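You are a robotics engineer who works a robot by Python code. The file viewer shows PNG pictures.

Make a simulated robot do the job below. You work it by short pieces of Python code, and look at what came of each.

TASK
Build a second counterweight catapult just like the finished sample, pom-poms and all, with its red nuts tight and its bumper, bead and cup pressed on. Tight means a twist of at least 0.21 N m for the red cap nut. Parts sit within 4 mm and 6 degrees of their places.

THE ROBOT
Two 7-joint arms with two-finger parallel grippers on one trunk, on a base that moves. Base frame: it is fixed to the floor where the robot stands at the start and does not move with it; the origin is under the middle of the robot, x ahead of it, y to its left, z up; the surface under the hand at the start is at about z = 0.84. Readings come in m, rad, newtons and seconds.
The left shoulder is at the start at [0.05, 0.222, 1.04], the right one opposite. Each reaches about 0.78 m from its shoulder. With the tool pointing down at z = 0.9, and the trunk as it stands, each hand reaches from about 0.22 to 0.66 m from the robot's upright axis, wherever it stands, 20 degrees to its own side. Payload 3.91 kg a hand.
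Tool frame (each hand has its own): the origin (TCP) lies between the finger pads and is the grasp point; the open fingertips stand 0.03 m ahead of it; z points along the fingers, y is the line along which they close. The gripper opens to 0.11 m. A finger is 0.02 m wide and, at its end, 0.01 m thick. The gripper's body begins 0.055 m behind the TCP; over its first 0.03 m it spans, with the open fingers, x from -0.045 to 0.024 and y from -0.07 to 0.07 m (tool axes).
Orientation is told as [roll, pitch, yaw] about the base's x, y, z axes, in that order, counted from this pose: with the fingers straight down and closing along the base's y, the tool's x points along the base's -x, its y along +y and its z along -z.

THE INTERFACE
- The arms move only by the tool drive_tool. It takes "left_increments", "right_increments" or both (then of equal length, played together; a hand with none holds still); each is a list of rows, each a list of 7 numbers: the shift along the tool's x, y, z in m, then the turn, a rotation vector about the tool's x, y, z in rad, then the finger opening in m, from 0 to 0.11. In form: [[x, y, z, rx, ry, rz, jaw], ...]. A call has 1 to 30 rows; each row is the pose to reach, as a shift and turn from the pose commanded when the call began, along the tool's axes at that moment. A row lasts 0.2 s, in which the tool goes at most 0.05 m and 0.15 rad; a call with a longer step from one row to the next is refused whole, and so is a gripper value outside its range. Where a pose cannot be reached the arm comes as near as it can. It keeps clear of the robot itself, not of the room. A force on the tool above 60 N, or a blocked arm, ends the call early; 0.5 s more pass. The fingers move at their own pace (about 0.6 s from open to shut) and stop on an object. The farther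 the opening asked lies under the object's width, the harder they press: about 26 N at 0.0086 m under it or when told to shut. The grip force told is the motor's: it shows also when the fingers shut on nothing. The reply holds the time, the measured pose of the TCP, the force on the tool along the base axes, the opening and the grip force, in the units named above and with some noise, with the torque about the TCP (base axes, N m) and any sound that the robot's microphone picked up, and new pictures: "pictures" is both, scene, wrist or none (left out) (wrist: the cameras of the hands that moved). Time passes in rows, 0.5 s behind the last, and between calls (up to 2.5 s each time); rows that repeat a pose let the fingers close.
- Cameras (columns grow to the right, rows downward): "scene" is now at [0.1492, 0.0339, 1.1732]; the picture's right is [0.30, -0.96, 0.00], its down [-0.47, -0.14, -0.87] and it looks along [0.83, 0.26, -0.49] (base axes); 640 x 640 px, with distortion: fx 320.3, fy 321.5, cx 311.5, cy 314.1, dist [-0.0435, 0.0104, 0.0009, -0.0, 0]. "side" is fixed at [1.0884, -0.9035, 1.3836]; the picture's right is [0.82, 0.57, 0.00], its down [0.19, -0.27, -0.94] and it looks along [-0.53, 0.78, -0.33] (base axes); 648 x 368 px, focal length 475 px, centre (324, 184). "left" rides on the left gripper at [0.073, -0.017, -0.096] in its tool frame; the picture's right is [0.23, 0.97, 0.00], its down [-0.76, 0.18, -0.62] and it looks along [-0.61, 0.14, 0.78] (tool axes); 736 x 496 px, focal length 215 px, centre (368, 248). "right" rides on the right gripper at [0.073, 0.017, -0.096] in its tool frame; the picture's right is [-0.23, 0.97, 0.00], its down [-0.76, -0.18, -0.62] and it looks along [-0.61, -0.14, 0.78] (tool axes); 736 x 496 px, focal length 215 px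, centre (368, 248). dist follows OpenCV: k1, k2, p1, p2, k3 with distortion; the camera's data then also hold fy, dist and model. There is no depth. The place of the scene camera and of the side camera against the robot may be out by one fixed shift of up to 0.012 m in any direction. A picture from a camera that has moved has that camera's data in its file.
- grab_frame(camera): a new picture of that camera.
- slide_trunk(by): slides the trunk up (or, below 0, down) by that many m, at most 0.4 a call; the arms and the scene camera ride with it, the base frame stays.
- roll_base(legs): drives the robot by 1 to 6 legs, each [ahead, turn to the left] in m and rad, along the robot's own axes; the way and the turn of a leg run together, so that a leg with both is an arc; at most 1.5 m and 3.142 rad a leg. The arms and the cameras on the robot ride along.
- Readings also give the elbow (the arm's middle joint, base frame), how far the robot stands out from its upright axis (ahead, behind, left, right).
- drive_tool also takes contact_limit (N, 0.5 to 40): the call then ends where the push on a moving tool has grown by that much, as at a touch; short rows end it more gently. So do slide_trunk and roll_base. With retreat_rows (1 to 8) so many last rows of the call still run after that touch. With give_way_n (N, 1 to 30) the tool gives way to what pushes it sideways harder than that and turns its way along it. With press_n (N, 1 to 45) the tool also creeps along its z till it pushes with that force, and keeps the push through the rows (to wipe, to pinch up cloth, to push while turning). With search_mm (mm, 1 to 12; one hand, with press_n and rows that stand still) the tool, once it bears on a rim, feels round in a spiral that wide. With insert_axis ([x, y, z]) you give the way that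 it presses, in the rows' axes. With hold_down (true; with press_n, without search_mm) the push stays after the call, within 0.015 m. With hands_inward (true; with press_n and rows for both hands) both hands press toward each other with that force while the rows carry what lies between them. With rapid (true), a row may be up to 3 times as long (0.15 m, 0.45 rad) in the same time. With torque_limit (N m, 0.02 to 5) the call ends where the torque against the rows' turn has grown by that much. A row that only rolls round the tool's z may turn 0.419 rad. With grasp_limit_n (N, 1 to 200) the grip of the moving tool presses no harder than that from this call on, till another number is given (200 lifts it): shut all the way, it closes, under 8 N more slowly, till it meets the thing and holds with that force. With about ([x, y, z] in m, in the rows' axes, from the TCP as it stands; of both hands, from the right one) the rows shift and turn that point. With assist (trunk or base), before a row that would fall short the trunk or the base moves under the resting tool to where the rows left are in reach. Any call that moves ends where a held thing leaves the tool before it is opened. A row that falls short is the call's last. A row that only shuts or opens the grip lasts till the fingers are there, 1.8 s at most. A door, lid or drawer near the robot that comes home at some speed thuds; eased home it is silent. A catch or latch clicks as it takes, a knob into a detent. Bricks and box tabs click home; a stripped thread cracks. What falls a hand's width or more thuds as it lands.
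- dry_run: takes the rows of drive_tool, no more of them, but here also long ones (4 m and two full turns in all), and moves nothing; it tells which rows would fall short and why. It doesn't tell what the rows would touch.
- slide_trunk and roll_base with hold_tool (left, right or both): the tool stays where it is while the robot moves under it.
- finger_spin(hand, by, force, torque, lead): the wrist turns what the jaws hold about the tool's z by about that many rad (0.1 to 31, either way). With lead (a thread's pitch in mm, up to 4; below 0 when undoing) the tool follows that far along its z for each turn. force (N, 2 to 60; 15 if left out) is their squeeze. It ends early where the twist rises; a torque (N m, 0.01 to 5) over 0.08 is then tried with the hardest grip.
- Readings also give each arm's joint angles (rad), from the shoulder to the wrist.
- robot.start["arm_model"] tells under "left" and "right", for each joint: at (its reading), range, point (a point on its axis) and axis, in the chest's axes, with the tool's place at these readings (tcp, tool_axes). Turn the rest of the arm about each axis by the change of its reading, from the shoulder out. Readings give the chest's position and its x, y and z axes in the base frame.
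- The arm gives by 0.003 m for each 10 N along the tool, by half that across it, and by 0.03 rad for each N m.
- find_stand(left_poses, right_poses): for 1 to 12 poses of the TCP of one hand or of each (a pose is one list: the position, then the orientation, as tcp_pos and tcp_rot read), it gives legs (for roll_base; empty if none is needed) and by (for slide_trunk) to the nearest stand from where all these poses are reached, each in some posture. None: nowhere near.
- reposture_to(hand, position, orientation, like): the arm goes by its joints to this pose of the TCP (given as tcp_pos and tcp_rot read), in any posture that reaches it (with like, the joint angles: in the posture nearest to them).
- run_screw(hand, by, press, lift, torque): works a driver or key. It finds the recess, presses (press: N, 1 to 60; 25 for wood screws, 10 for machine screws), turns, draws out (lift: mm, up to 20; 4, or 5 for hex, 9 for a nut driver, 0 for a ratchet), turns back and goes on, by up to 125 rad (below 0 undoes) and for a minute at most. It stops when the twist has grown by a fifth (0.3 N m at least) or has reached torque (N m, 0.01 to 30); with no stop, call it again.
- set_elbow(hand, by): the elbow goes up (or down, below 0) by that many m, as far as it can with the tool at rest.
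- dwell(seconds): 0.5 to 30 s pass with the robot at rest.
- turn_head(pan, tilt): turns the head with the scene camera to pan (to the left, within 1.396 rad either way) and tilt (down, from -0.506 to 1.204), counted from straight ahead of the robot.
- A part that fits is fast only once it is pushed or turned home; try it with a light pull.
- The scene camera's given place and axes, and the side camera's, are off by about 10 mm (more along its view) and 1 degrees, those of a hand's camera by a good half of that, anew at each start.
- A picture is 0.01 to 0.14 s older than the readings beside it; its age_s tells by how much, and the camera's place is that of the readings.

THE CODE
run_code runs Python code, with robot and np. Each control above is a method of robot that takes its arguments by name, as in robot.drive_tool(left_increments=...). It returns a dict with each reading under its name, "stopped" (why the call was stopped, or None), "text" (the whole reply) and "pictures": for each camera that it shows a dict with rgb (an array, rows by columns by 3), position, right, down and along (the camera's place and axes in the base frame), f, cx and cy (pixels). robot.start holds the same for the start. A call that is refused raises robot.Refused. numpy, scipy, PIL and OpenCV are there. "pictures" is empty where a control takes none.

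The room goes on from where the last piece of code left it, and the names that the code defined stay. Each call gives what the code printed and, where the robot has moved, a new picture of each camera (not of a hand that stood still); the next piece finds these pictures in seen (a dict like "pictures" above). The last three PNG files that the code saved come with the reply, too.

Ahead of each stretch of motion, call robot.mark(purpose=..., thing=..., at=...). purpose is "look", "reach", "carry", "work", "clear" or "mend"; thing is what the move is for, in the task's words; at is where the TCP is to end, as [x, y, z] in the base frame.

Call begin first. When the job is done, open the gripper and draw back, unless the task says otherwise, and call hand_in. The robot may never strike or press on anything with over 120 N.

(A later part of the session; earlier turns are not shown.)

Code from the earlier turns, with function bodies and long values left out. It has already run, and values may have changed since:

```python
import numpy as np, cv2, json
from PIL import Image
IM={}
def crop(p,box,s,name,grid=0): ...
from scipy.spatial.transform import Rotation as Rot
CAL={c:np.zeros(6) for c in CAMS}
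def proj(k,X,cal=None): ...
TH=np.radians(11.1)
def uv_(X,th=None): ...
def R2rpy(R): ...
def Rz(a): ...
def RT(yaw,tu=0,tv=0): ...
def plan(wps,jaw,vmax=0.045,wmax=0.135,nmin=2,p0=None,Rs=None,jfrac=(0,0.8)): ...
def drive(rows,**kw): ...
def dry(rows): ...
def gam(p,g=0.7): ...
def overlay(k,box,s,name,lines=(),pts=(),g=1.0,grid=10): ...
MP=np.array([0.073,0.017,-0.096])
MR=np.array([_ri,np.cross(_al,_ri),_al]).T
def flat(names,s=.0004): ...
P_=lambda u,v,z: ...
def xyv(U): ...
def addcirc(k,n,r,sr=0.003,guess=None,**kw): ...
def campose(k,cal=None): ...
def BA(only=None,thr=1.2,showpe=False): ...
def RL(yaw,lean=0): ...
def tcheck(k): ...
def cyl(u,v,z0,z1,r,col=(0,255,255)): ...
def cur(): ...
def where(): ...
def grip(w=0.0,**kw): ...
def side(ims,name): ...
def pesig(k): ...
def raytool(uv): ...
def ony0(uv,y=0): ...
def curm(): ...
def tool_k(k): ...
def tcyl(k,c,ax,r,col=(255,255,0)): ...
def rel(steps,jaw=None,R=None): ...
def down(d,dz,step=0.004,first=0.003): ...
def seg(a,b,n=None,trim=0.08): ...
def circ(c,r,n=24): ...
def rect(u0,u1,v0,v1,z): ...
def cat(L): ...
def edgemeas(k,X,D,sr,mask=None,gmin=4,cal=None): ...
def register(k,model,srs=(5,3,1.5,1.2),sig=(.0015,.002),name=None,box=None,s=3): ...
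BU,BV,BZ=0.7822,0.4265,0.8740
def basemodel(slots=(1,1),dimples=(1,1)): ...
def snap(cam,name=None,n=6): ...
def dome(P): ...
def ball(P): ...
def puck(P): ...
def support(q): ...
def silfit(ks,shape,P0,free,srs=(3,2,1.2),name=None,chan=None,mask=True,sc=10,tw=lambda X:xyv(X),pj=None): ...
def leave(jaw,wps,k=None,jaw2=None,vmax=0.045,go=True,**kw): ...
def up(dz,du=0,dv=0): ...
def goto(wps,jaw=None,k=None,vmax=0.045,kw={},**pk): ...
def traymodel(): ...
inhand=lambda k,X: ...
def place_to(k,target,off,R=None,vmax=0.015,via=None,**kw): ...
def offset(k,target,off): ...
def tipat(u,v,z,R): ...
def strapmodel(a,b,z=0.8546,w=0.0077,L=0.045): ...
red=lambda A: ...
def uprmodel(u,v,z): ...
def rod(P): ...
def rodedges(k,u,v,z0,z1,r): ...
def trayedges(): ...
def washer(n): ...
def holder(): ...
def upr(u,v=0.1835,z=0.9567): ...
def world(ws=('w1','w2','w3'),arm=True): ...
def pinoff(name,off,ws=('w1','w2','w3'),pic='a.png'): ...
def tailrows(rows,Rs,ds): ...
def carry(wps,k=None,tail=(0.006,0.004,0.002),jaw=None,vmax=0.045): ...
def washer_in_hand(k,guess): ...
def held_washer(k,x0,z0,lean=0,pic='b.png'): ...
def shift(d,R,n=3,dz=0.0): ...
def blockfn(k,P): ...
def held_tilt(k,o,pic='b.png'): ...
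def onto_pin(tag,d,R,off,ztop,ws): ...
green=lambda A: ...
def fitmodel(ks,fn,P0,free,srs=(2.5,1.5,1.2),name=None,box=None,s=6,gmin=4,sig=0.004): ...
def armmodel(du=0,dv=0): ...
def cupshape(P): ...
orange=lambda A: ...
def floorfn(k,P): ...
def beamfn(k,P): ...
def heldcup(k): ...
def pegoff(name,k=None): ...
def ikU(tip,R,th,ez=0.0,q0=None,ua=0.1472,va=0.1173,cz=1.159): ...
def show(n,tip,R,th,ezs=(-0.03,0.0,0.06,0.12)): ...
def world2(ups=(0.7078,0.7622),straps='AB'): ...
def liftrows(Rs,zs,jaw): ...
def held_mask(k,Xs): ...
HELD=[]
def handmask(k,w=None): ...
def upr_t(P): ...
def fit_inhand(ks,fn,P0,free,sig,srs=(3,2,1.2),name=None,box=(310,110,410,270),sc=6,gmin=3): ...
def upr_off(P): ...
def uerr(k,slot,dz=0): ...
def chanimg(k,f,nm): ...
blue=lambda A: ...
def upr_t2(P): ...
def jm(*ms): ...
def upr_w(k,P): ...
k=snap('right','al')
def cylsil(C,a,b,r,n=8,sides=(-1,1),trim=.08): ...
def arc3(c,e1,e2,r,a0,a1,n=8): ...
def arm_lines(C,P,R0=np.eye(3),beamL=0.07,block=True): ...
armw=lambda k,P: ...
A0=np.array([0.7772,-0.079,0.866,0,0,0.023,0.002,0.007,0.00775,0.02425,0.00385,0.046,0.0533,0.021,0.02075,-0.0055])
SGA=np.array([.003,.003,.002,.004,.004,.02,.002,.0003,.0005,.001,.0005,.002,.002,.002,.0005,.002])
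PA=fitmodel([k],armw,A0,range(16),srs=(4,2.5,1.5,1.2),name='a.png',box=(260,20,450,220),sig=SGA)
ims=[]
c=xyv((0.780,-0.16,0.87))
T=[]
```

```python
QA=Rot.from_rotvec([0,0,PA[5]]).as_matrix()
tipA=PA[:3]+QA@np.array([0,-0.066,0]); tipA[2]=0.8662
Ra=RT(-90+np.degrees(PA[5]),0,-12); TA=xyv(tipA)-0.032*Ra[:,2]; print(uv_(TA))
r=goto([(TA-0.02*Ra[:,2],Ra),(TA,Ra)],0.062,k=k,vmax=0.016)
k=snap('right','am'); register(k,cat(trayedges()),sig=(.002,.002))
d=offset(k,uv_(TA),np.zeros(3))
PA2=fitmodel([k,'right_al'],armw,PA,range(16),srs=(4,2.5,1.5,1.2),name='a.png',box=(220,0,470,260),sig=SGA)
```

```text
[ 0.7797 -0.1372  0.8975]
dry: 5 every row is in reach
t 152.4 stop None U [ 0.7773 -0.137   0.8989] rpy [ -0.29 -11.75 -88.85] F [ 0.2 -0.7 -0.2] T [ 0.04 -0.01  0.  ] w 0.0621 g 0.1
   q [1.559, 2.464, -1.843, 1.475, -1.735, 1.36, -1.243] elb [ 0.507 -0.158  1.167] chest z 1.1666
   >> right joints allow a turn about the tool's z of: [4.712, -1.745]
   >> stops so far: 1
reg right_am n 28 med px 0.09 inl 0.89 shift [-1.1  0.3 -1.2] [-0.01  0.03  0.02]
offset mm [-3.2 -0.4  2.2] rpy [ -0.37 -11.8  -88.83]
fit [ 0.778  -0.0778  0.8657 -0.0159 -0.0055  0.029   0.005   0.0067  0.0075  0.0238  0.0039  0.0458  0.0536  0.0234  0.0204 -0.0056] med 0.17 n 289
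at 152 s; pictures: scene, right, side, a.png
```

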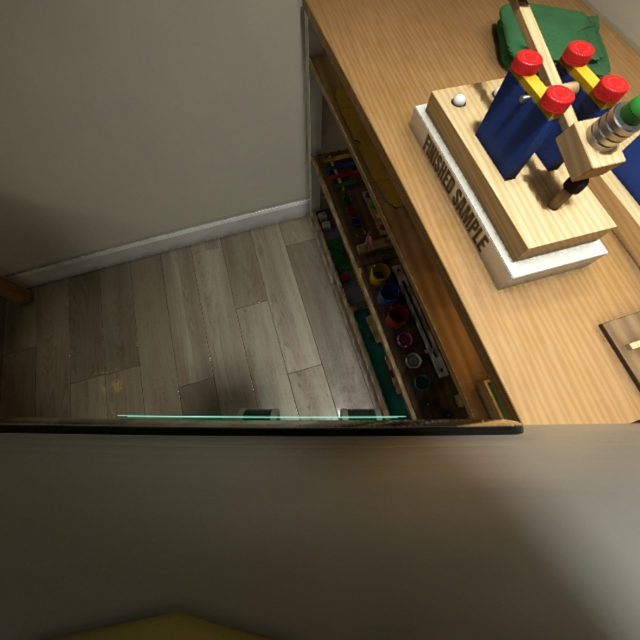

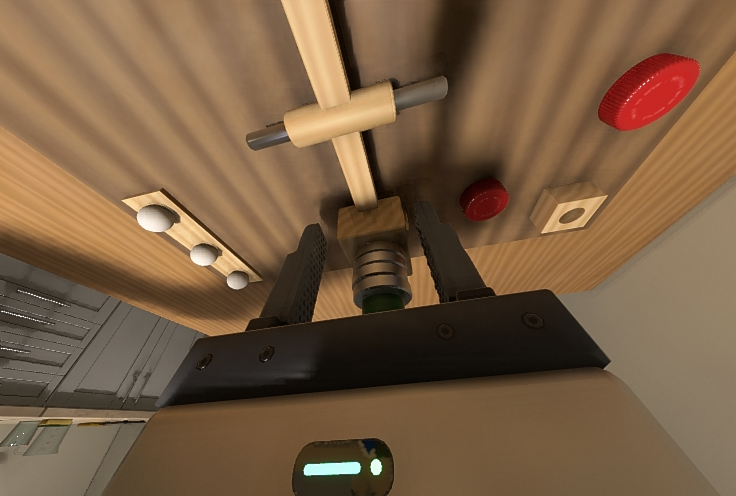

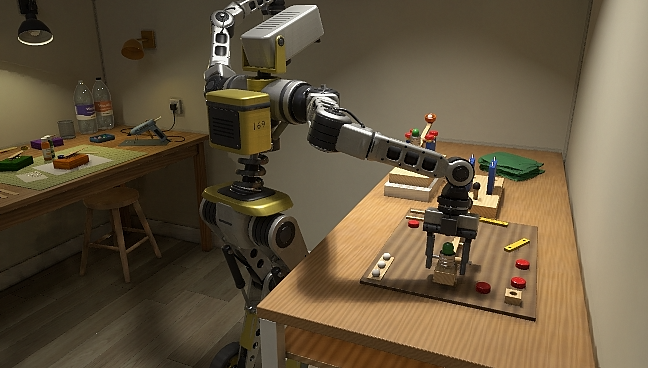

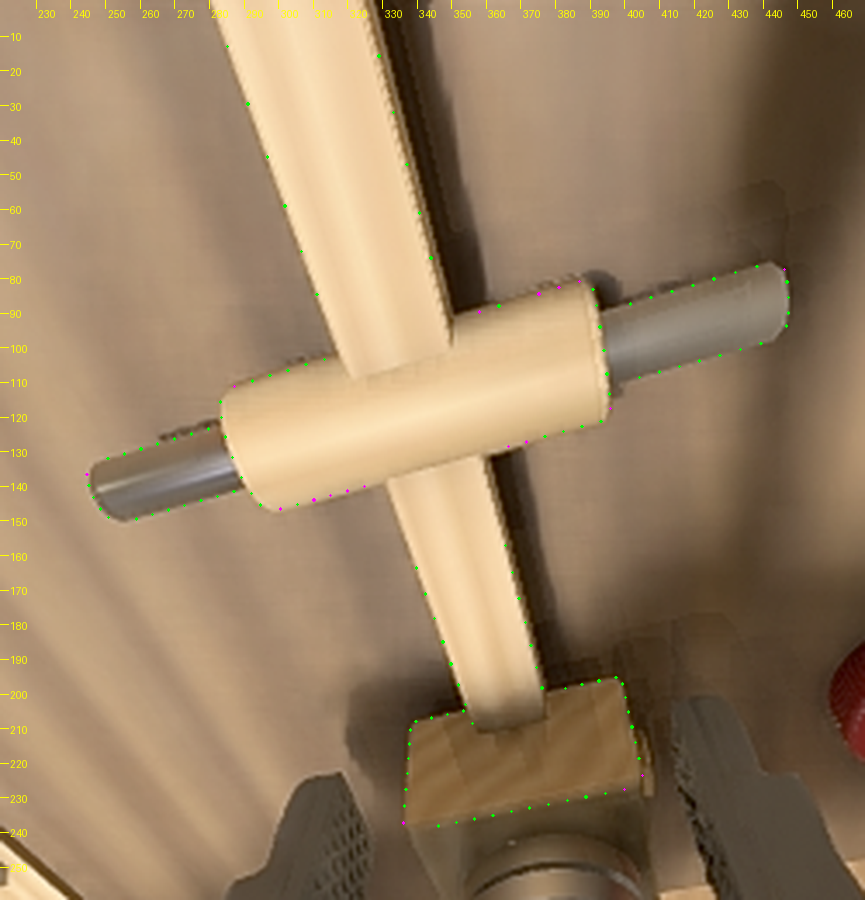

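```python
rows=rel([(0.0028,0.0002,-0.0015)]*3,R=Ra); rows[0][6]=0.055; rows[1][6]=0.048; rows[2][6]=0.0
for x in rows: x[5]=-0.005
r=drive(rows)
k=snap('right','an'); register(k,cat(trayedges()),sig=(.002,.002))
d=offset(k,uv_(TA),np.zeros(3))
PA3=fitmodel([k],armw,PA2,range(6),srs=(5,2.5,1.5,1.2),name='a.png',box=(220,0,470,260),sig=SGA[:6])
```

```text
t 153.5 stop None U [ 0.7805 -0.1364  0.8989] rpy [ -0.46 -12.26 -88.45] F [ 0.  -0.8  2.3] T [-0.16  0.04  0.08] w 0.0412 g 26.2
   q [1.557, 2.445, -1.847, 1.459, -1.735, 1.36, -1.248] elb [ 0.51  -0.161  1.16 ] chest z 1.1667
   >> right joints allow a turn about the tool's z of: [4.712, -1.745]
   >> stops so far: 1
reg right_an n 30 med px 0.19 inl 0.93 shift [-0.7  0.2 -1.3] [0.   0.05 0.05]
offset mm [0.5 0.6 1.1] rpy [ -0.53 -12.31 -88.37]
fit [ 0.7787 -0.0775  0.8655 -0.0178 -0.0063  0.0301  0.005   0.0067  0.0075  0.0238  0.0039  0.0458  0.0536  0.0234  0.0204 -0.0056] med 0.16 n 126
at 154 s; pictures: scene, right, side, a.png
```

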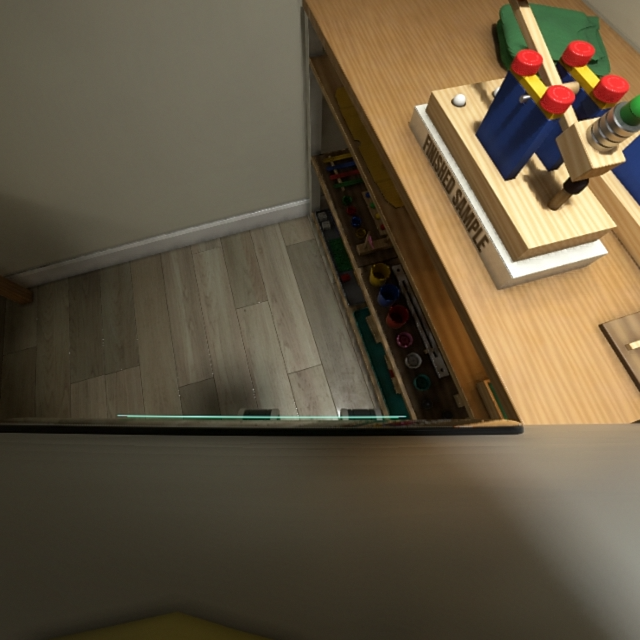

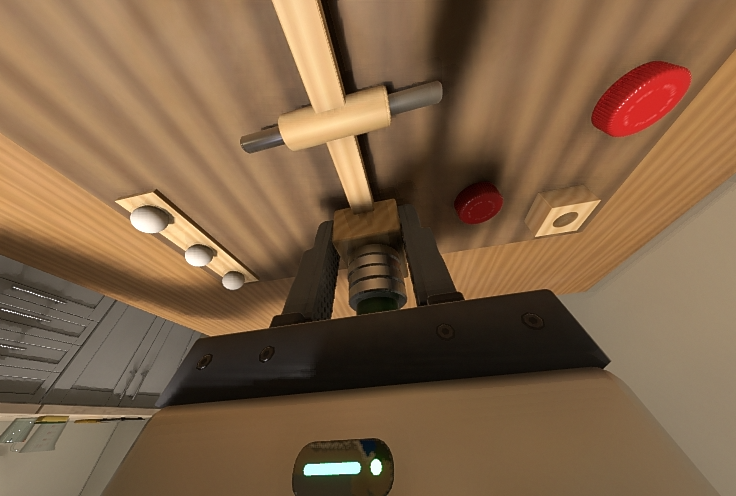

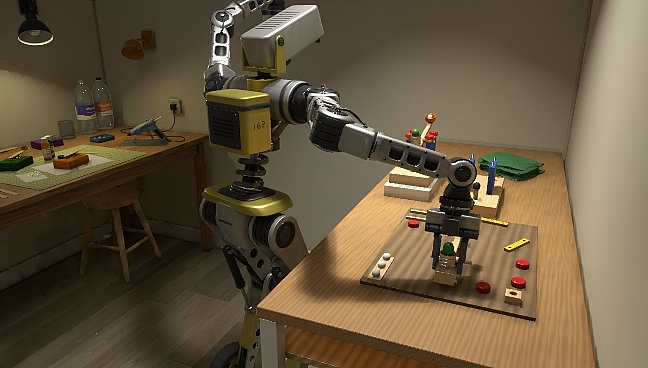

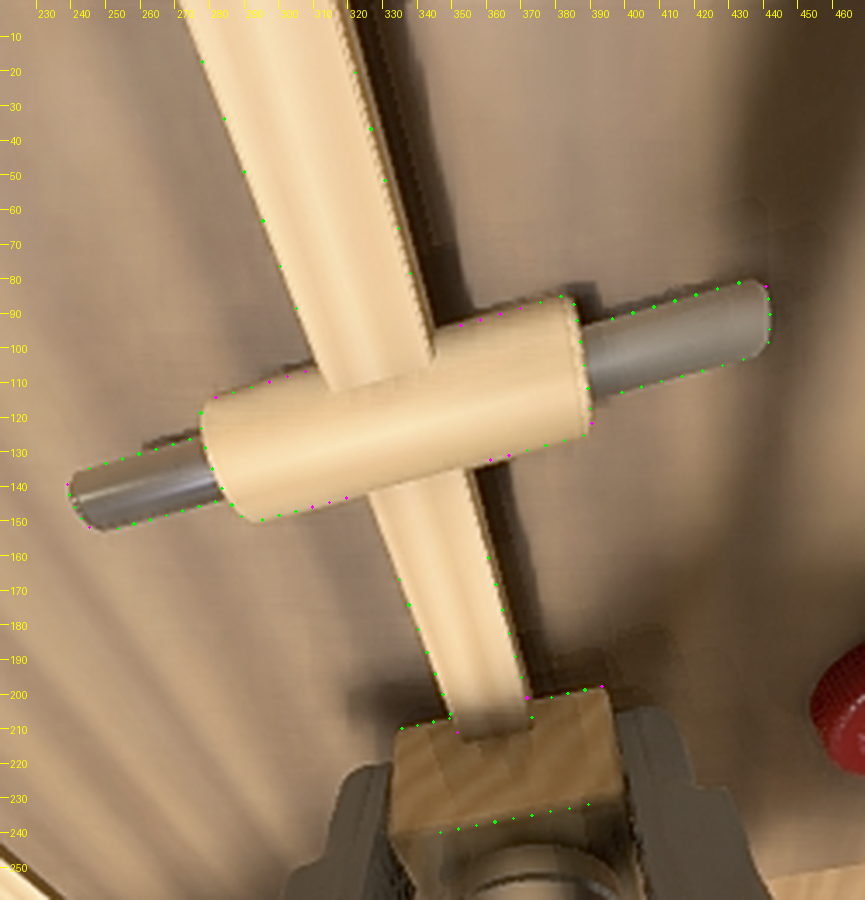

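```python
HELD[:]=[]
register('right_ak',basemodel(slots=(0,0)),sig=(.002,.002))
def notch_model(k,P):
    u,v,z,ru,rv,rz,hw,nw,cw,cd,nd=P; Q=Rot.from_rotvec([ru,rv,rz]).as_matrix(); o=np.array([u,v,z]); T=lambda X:np.array(X)@Q.T+o; hl=.045
    L=[seg(T((-hw,hl,0)),T((hw,hl,0)),n=10)]
    for s in (-1,1):
        L.append(seg(T((s*hw,hl,0)),T((s*hw,hl,-0.085)),n=16))
        L.append(seg(T((s*hw,hl,0)),T((s*hw,cw,0)),n=10)); L.append(seg(T((s*hw,-cw,0)),T((s*hw,-hl,0)),n=8))
        L.append(seg(T((-hw,s*cw,0)),T((hw,s*cw,0)),n=6))
    L.append(seg(T((-hw,-hl,0)),T((-hw,-hl,-0.085)),n=16))
    return L
Pf=fitmodel(['right_ak'],notch_model,[BU+.0339,BV,.9638,0,0,0,.0078,.0045,.0075,.003,.012],[0,1,2,3,4,5,6,8],name='a.png',box=(420,95,535,295),sig=[.001,.001,.001,.005,.005,.005,.0003,.002])
kk='right_ac'
q=np.round(proj(kk,xyv((0.7078,0.1835,0.952)))).astype(int)
def notchline(u,v,z,nw=.0045,cw=.0075,cd=.003,nd=.012): return xyv(np.array([(u,v-.02,z),(u,v-cw,z),(u,v-nw,z-cd),(u,v-nw,z-nd),(u,v+nw,z-nd),(u,v+nw,z-cd),(u,v+cw,z),(u,v+.02,z)]))
a=overlay(kk,(q[0]-25,q[1]-25,q[0]+25,q[1]+25),12,None,lines=[notchline(0.7078+.0078,0.1835,.9567)],g=.6)
kk='right_aa'; q=np.round(proj(kk,xyv((0.7078,0.1835,0.952)))).astype(int)
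b=overlay(kk,(q[0]-25,q[1]-25,q[0]+25,q[1]+25),12,None,lines=[notchline(0.7078+.0078,0.1835,.9567)],g=.6)
side([a,b],'b.png')
```

```text
reg right_ak n 131 med px 0.18 inl 0.92 shift [ 0.5  2.4 -0.7] [-0.08 -0.    0.02]
fit [ 0.816   0.4269  0.9641 -0.0043  0.0013 -0.0039  0.0076  0.0045  0.0061  0.003   0.012 ] med 0.12 n 108
at 154 s; pictures: a.png, b.png
```

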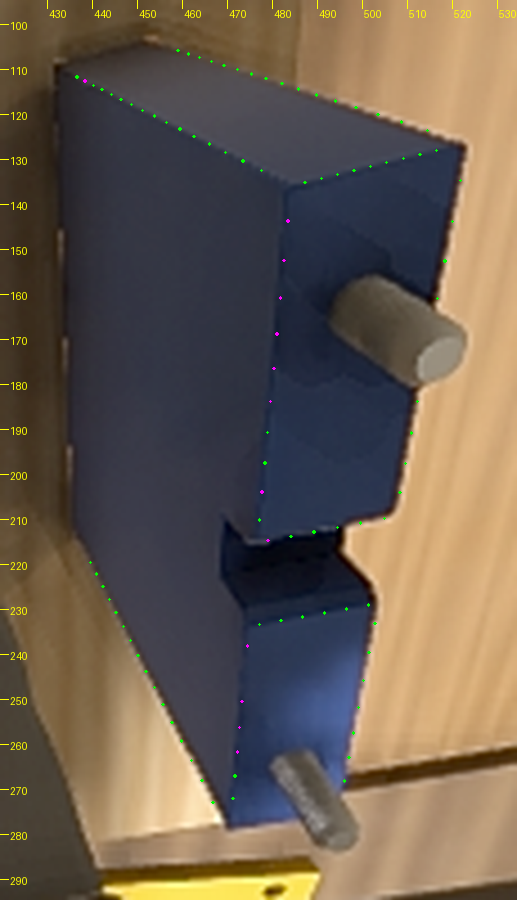

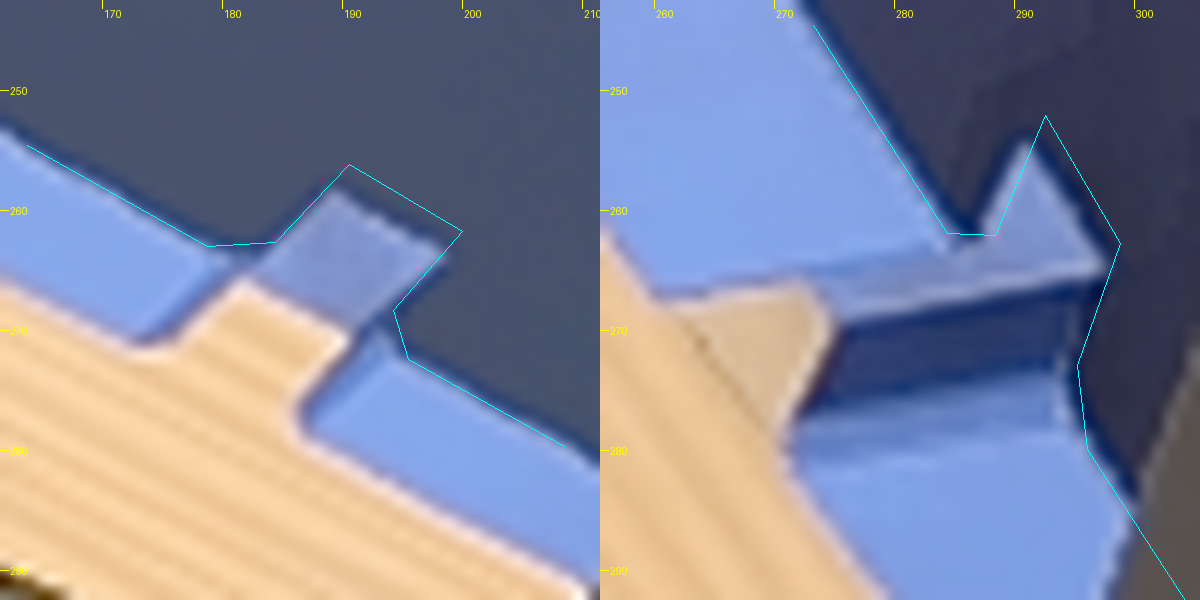

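```python
p0,Rs=tool_k(k)
Qw=Rz(TH)@Rot.from_rotvec([0,PA3[4],PA3[5]]).as_matrix()
offA=Rs.T@(xyv(PA3[:3])-p0); QAt=Rs.T@Qw; print(offA,np.round(QAt,3))
al=np.radians(12.3); Qd=Rz(TH)@Rot.from_rotvec([al,0,0]).as_matrix(); RA=Qd@QAt.T; print(np.degrees(R2rpy(Rz(-TH)@RA)))
seat=np.array([BU,BV+0.0002,0.9576])
Tat=lambda dz,du=0,dv=0:xyv(seat+[du,dv,dz])-RA@offA
robot.mark(purpose="carry",thing="catapult arm",at=list(map(float,Tat(0))))
L=liftrows(Rs,[0.004,0.013,0.028],0.0); p1=p0+[0,0,0.028]
Rm=Rs@Rot.from_rotvec(0.5*Rot.from_matrix(Rs.T@RA).as_rotvec()).as_matrix()
W=[(p0+xyv((0,0.012,0.060)),Rs),(P_(0.781,0.02,1.015),Rm),(Tat(0.050,0,-0.17),RA),(Tat(0.046,0,-0.025),RA),(Tat(0.034),RA),(Tat(0.024),RA)]
R2=plan(W,0.0,p0=p1,Rs=Rs,vmax=0.036)
rows=L+[list(map(float,np.r_[np.array(x[:3])+np.array(L[-1][:3]),x[3:]])) for x in R2]
rows=tailrows(rows,Rs,(0.004,0.002))
for row in rows:
    Rr=Rs@Rot.from_rotvec(row[3:6]).as_matrix(); pp=p0+Rs@np.array(row[:3]); ax_=pp+Rr@offA; en=ax_+Rr@QAt@np.array([0,0.17,-0.006])
    print(np.round(uv_(pp),4),np.round(uv_(ax_),4),np.round(uv_(en),3))
d=dry(rows)
```

```text
[0.0648 0.0003 0.0197] [[ 0.     0.977 -0.213]
 [ 1.    -0.004 -0.015]
 [-0.016 -0.213 -0.977]]
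[ -0.9058  -0.0081 -90.0213]
[ 0.7802 -0.1366  0.9026] [ 0.7787 -0.0775  0.8695] [0.774 0.092 0.864]
[ 0.7802 -0.1366  0.9116] [ 0.7787 -0.0775  0.8785] [0.774 0.092 0.873]
[ 0.7802 -0.1366  0.9266] [ 0.7787 -0.0775  0.8935] [0.774 0.092 0.888]
[ 0.7802 -0.1337  0.9378] [ 0.7787 -0.0746  0.9047] [0.774 0.095 0.899]
[ 0.7802 -0.1225  0.9611] [ 0.7787 -0.0634  0.928 ] [0.774 0.107 0.922]
[ 0.7803 -0.0945  0.9815] [ 0.7789 -0.035   0.9494] [0.774 0.135 0.946]
[ 0.7805 -0.0627  0.9954] [ 0.7793 -0.0023  0.9648] [0.775 0.168 0.966]
[ 0.7807 -0.0294  1.0055] [0.7797 0.0318 0.9766] [0.776 0.202 0.982]
[0.7809 0.0046 1.0127] [0.7801 0.0666 0.9855] [0.777 0.236 0.996]
[0.7811 0.0391 1.0173] [0.7805 0.1018 0.9916] [0.778 0.271 1.006]
[0.7814 0.0737 1.021 ] [0.7809 0.137  0.9971] [0.779 0.306 1.017]
[0.7817 0.1084 1.024 ] [0.7814 0.1723 1.0019] [0.781 0.341 1.026]
[0.7819 0.1431 1.0261] [0.7818 0.2075 1.0055] [0.781 0.375 1.033]
[0.7821 0.1778 1.0272] [0.7821 0.2426 1.0074] [0.782 0.41  1.038]
[0.7822 0.2126 1.0273] [0.7822 0.2774 1.0075] [0.782 0.445 1.038]
[0.7822 0.2474 1.0269] [0.7823 0.3122 1.0072] [0.782 0.48  1.038]
[0.7822 0.2822 1.026 ] [0.7822 0.3469 1.0063] [0.782 0.514 1.037]
[0.7822 0.3169 1.0245] [0.7822 0.3817 1.0048] [0.782 0.549 1.035]
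[0.7821 0.348  1.0211] [0.7822 0.4127 1.0013] [0.782 0.58  1.032]
[0.7821 0.3619 1.0095] [0.7822 0.4267 0.9897] [0.782 0.594 1.02 ]
[0.7821 0.3619 1.0013] [0.7822 0.4267 0.9816] [0.782 0.594 1.012]
[0.7821 0.3619 0.9973] [0.7822 0.4267 0.9776] [0.782 0.594 1.008]
[0.7821 0.3619 0.9953] [0.7822 0.4267 0.9756] [0.782 0.594 1.006]
dry: 23 every row is in reach
at 154 s; pictures: scene, side
```

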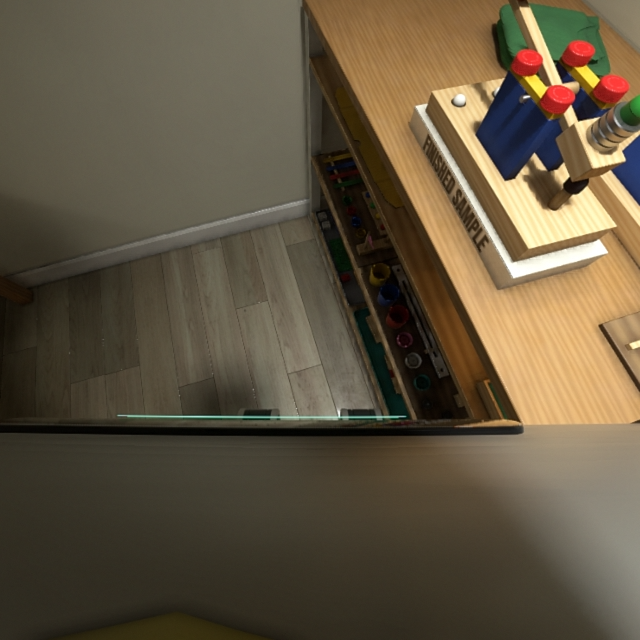

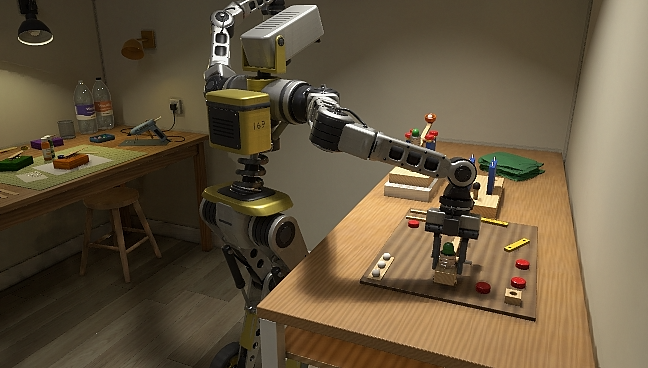

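```python
r=drive(liftrows(Rs,[0.004,0.013,0.026,0.036],0.0))
k=snap('right','ao'); register(k,cat(trayedges()),sig=(.002,.002))
Ctool=MP+MR@CAL['right'][:3]
QAt0=np.array([[0,np.cos(.2147),-np.sin(.2147)],[1,0,0],[0,-np.sin(.2147),-np.cos(.2147)]])
armt=lambda P:arm_lines(Ctool,P,QAt0)
PAt=fit_inhand([k],armt,np.r_[offA,0,0,0,PA2[6:]],range(6),np.r_[SGA[:3],.03,.03,.03,SGA[6:]],srs=(5,3,1.5,1.2),name='a.png',box=(220,0,470,260),sc=4)
PAt0=fit_inhand(['right_an'],armt,np.r_[offA,0,0,0,PA2[6:]],range(6),np.r_[SGA[:3],.03,.03,.03,SGA[6:]],srs=(5,3,1.5,1.2))
```

```text
t 154.9 stop None U [ 0.7819 -0.1352  0.9338] rpy [ -0.4  -11.92 -88.45] F [-0.4 -0.4 -3. ] T [ 0.01 -0.    0.01] w 0.0412 g 26.3
   q [1.52, 2.466, -1.744, 1.482, -1.712, 1.436, -1.265] elb [ 0.506 -0.16   1.178] chest z 1.1672
   >> right joints allow a turn about the tool's z of: [4.363, -1.745]
   >> stops so far: 1
reg right_ao n 35 med px 0.16 inl 0.89 shift [-1.   0.3 -2.8] [-0.03  0.04  0.01]
inhand [ 0.0648  0.0003  0.0198 -0.0147 -0.0217 -0.0011  0.005   0.0067  0.0075  0.0238  0.0039  0.0458  0.0536  0.0234  0.0204 -0.0056] med 0.17 n 137
inhand [ 0.0648  0.0003  0.0197 -0.0155 -0.0181 -0.0003  0.005   0.0067  0.0075  0.0238  0.0039  0.0458  0.0536  0.0234  0.0204 -0.0056] med 0.17 n 143
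at 155 s; pictures: scene, right, side, a.png
```

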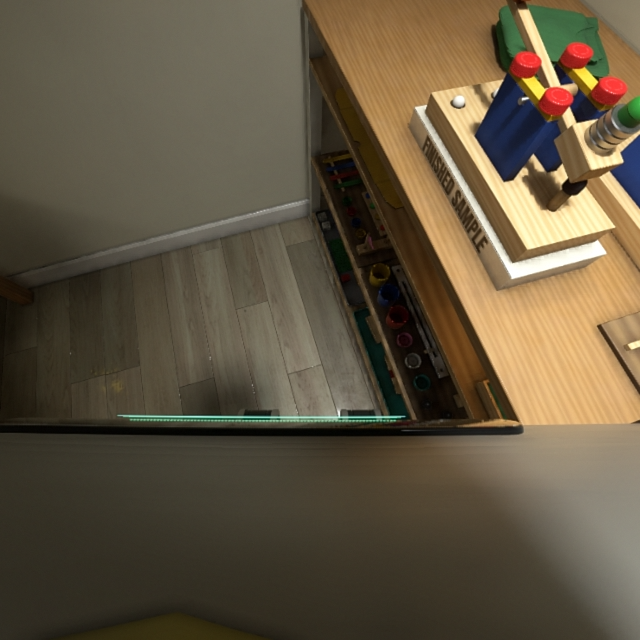

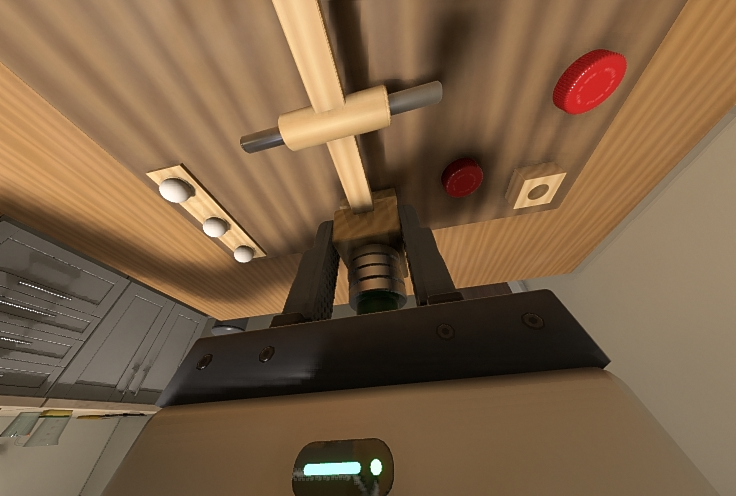

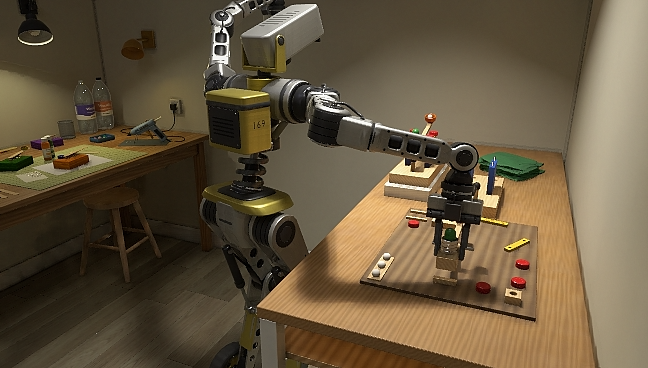

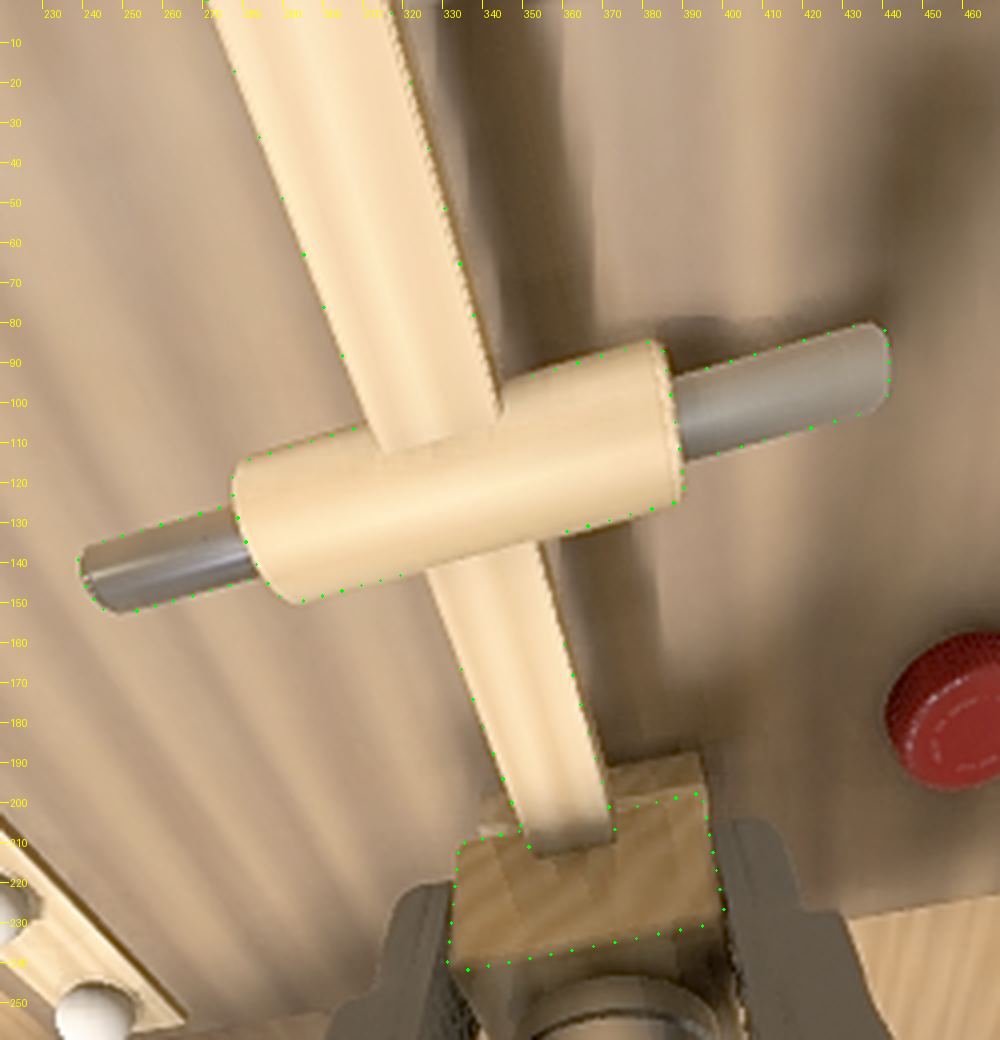

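```python
p0,Rs=tool_k(k)
RA=RT(-90)@Rot.from_rotvec([0.008,0,0]).as_matrix(); print(np.degrees(R2rpy(Rz(-TH)@RA)))
Rm=Rs@Rot.from_rotvec(0.5*Rot.from_matrix(Rs.T@RA).as_rotvec()).as_matrix()
W=[(p0+xyv((0,0.018,0.030)),Rs),(P_(0.781,0.02,1.015),Rm),(Tat(0.050,0,-0.17),RA),(Tat(0.046,0,-0.025),RA),(Tat(0.034),RA),(Tat(0.019),RA)]
r=carry(W,k=k,tail=(0.004,0.002),vmax=0.038)
k=snap('right','ap'); where()
Image.fromarray(IM[k]['rgb']).resize((1472,992),Image.LANCZOS).save('a.png')
```

```text
[ -0.4584   0.     -90.    ]
dry: 19 every row is in reach
t 158.9 stop None U [0.7818 0.3642 0.9957] rpy [ -0.29  -0.29 -90.17] F [ 0.5  0.5 -2.1] T [-0.03  0.02  0.  ] w 0.0412 g 26.0
   q [1.302, 1.372, -1.169, 1.333, -1.649, 1.696, -0.332] elb [0.672 0.104 1.154] chest z 1.1661
   >> right joints allow a turn about the tool's z of: [3.316, -2.618]
   >> stops so far: 1
true tcp [0.7819 0.363  0.9991] tip [0.7817 0.3629 0.9691] rpy [ -0.42  -0.14 -90.02]
at 159 s; pictures: scene, right, side, a.png
```

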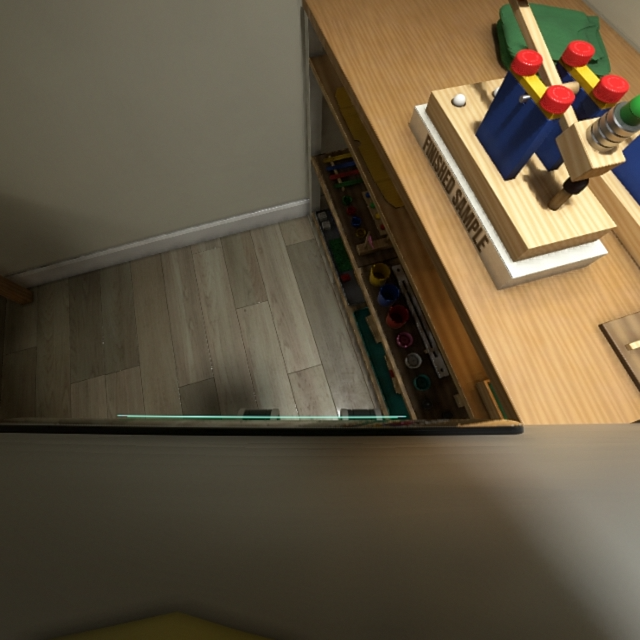

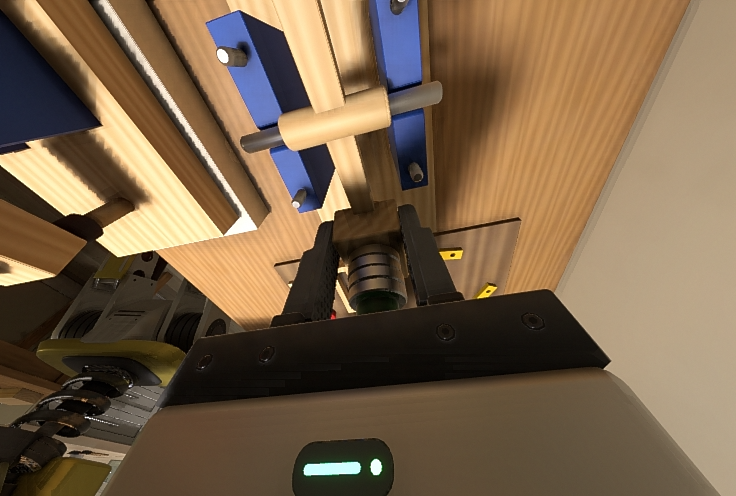

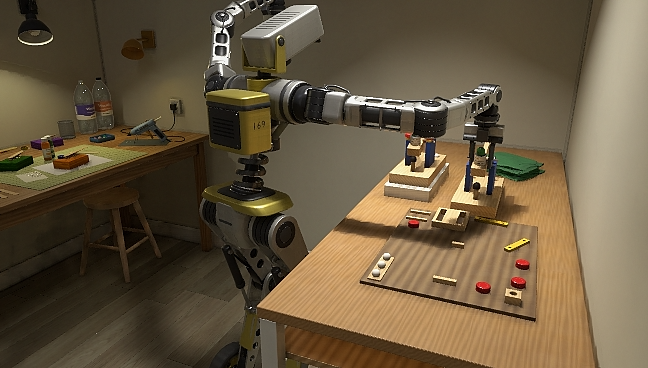

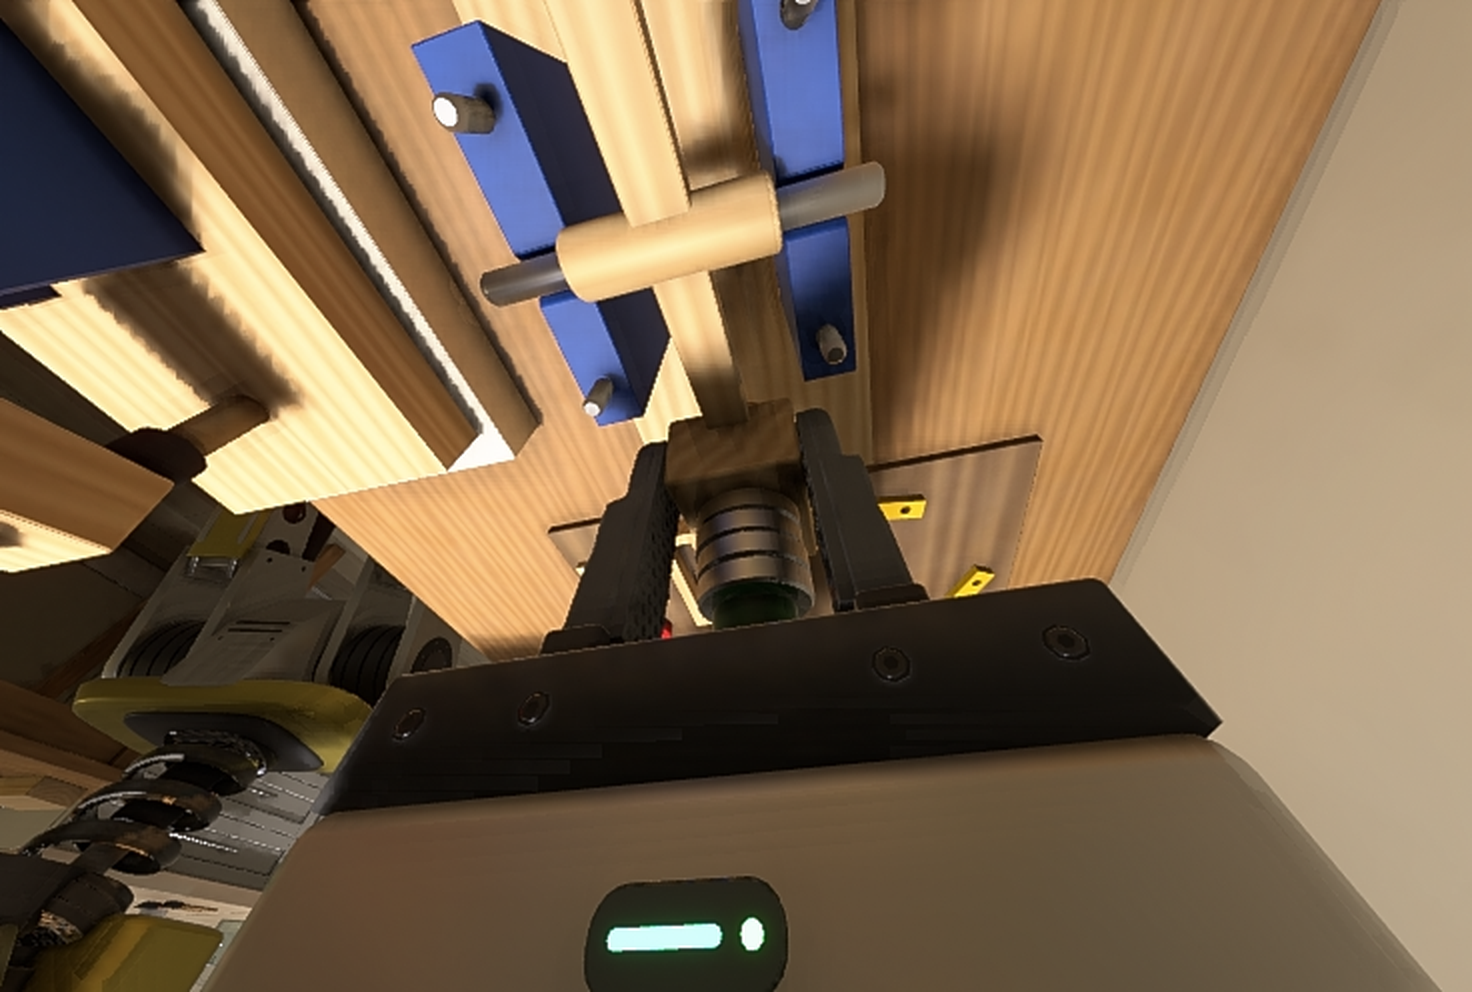

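```python
UZ=0.964; UN,UF=BU-.0339,BU+.0339
def uptop(u,v=BV+.0002,z=UZ,hw=.0077,cw=.0061,vert=True):
    L=[]
    for t in (-1,1):
        L+=[seg((u+s*hw,v+t*.008,z),(u+s*hw,v+t*.045,z),n=12) for s in (-1,1)]+[seg((u-hw,v+t*.045,z),(u+hw,v+t*.045,z),n=7),seg((u-hw,v+t*cw,z),(u+hw,v+t*cw,z),n=5)]
        if vert: L+=[seg((u+s*hw,v+t*.045,z),(u+s*hw,v+t*.045,z-.085),n=8) for s in (-1,1)]
    return L
box3=lambda xs,ys,zs:np.array([(x,y,z) for x in xs for y in ys for z in zs])
Tq=lambda X:X@QAt0.T+offA
HELD[:]=[Tq(box3((-.0085,.0085),(-.06,.08),(-.007,.006))),Tq(box3((-.025,.025),(-.008,.008),(-.004,.004))),Tq(box3((-.047,.047),(-.0045,.0045),(-.002,.002))),Tq(box3((-.022,.022),(-.11,-.052),(-.007,.025)))]
Mw=jm(cat(uptop(UN)+uptop(UF)),basemodel(slots=(0,0),dimples=(0,0)),cat(trayedges()))
register(k,Mw,sig=(.003,.003),name='a.png',box=(180,0,540,300),s=4)
PAt=fit_inhand([k],armt,PAt,range(6),np.r_[SGA[:3],.03,.03,.03,SGA[6:]],srs=(2,1.5,1.2))
def aerr(k):
    p,R=tool_k(k); Q=R@Rot.from_rotvec(PAt[3:6]).as_matrix()@QAt0; c=p+R@PAt[:3]
    print('axle offset',np.round((uv_(c)-seat)*1e3,1),'ends',[np.round((uv_(c+Q@np.array([s*.034,0,0]))-seat-[s*.034,0,0])*1e3,1) for s in (-1,1)],'incline',np.degrees(np.arcsin(Q[2,1]))); return uv_(c)-seat
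d=aerr(k)
```

```text
reg right_ap n 182 med px 0.16 inl 0.87 shift [ 0.7  1.2 -3. ] [-0.03  0.04  0.11]
inhand [ 0.0648  0.0003  0.0195 -0.0179 -0.0205 -0.0006  0.005   0.0067  0.0075  0.0238  0.0039  0.0458  0.0536  0.0234  0.0204 -0.0056] med 0.2 n 134
axle offset [ 0.5  2.2 18.8] ends [array([ 0.5,  2.1, 18.5]), array([ 0.5,  2.3, 19.2])] incline 10.96608670863424
at 159 s; pictures: a.png
```

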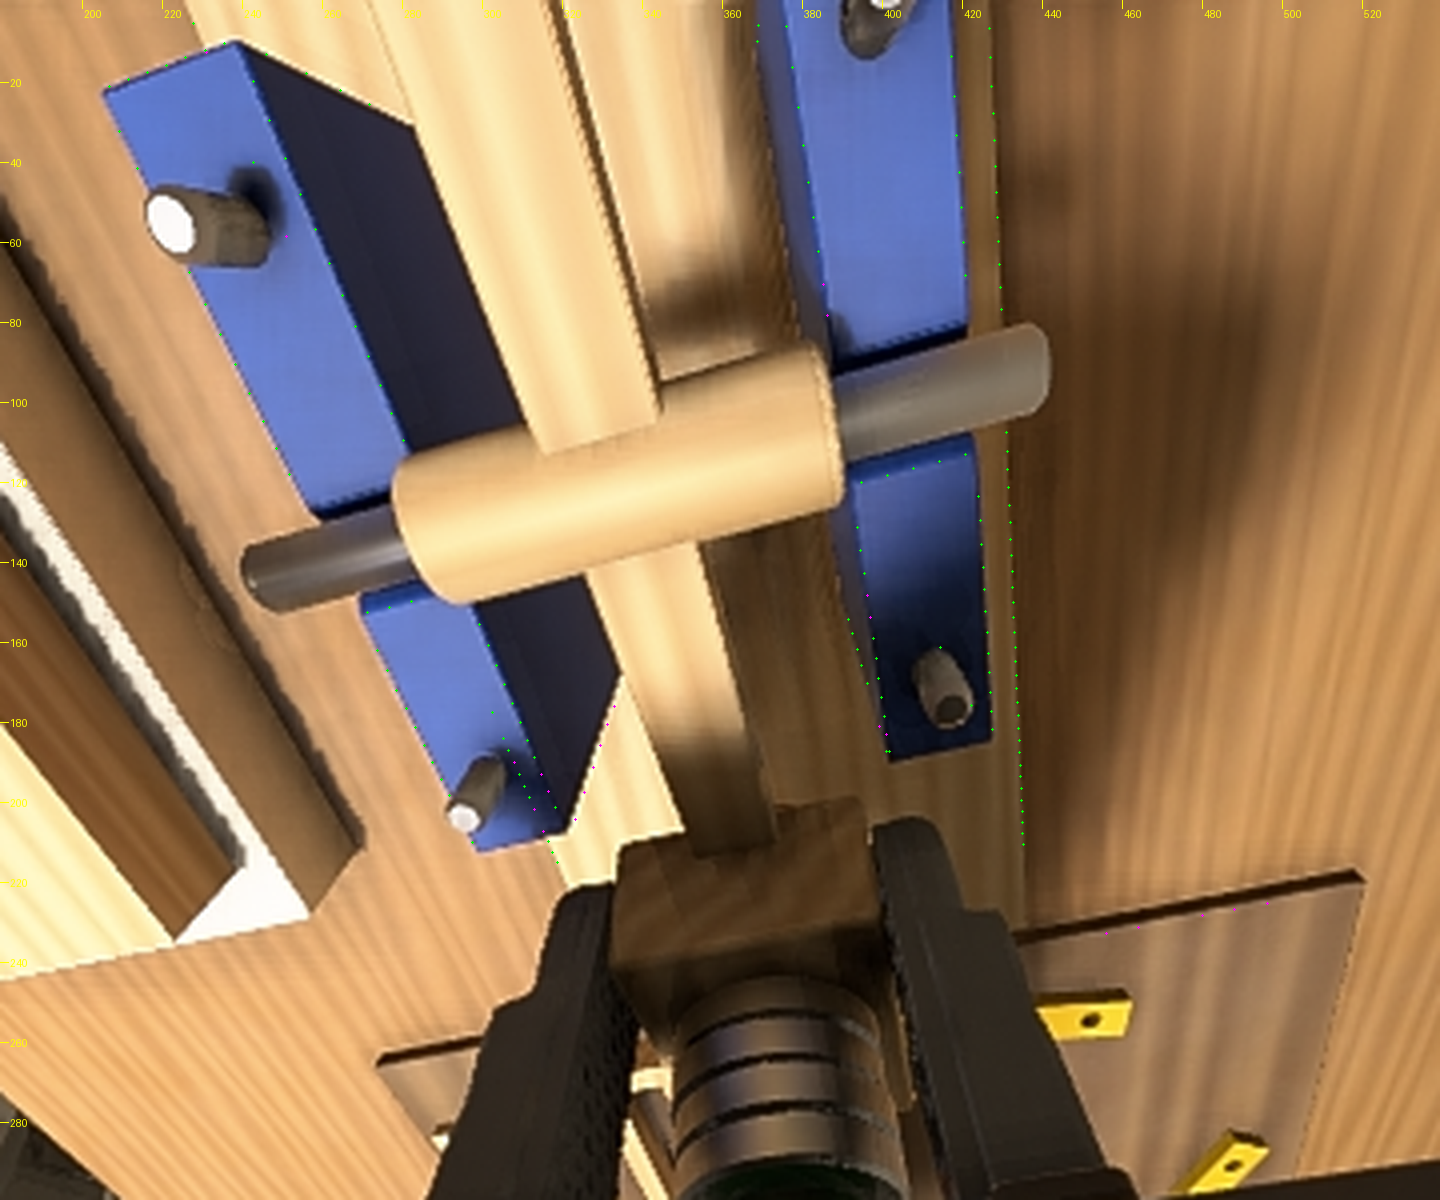

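```python
steps=[(-0.0005,-0.0023,-0.002),(-0.0005,-0.0023,-0.005)]+[(-0.0005,-0.0023,-z) for z in (0.009,0.013,0.0165,0.0195,0.022,0.0245)]
r=drive(rel(steps,R=RA),contact_limit=5)
k=snap('right','aq'); register(k,Mw,sig=(.003,.003),name='a.png',box=(160,0,540,300),s=4)
PAt=fit_inhand([k],armt,PAt,range(6),np.r_[SGA[:3],.03,.03,.03,SGA[6:]],srs=(4,2,1.5,1.2))
d=aerr(k)
```

```text
t 161.0 stop stopped in row 8 (right hand): the force on the tool changed by as much as was asked; the commanded pose now lies on the row's line, as far along as the tool got U [0.781  0.3616 0.979 ] rpy [ -0.4   -0.06 -90.23] F [-0.8 -0.  -1.8] T [ 0.03 -0.07 -0.01] w 0.0412 g 25.6
   q [1.257, 1.386, -1.182, 1.347, -1.637, 1.639, -0.328] elb [0.672 0.098 1.15 ] chest z 1.1661
   >> right joints allow a turn about the tool's z of: [3.316, -2.618]
   >> stops so far: 1
   >> stopped in row 8 (right hand): the force on the tool changed by as much as was asked; the commanded pose now lies on the row's line, as far along as the tool got
reg right_aq n 178 med px 0.22 inl 0.82 shift [ 0.1  1.1 -1.8] [-0.05  0.19  0.14]
inhand [ 0.0647  0.0005  0.0179 -0.013   0.0053  0.0035  0.005   0.0067  0.0075  0.0238  0.0039  0.0458  0.0536  0.0234  0.0204 -0.0056] med 0.23 n 125
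axle offset [ 0.  -0.8  3.1] ends [array([ 0. , -0.8,  3. ]), array([ 0. , -0.9,  3.2])] incline 12.572499536672785
at 161 s; pictures: scene, right, side, a.png
```

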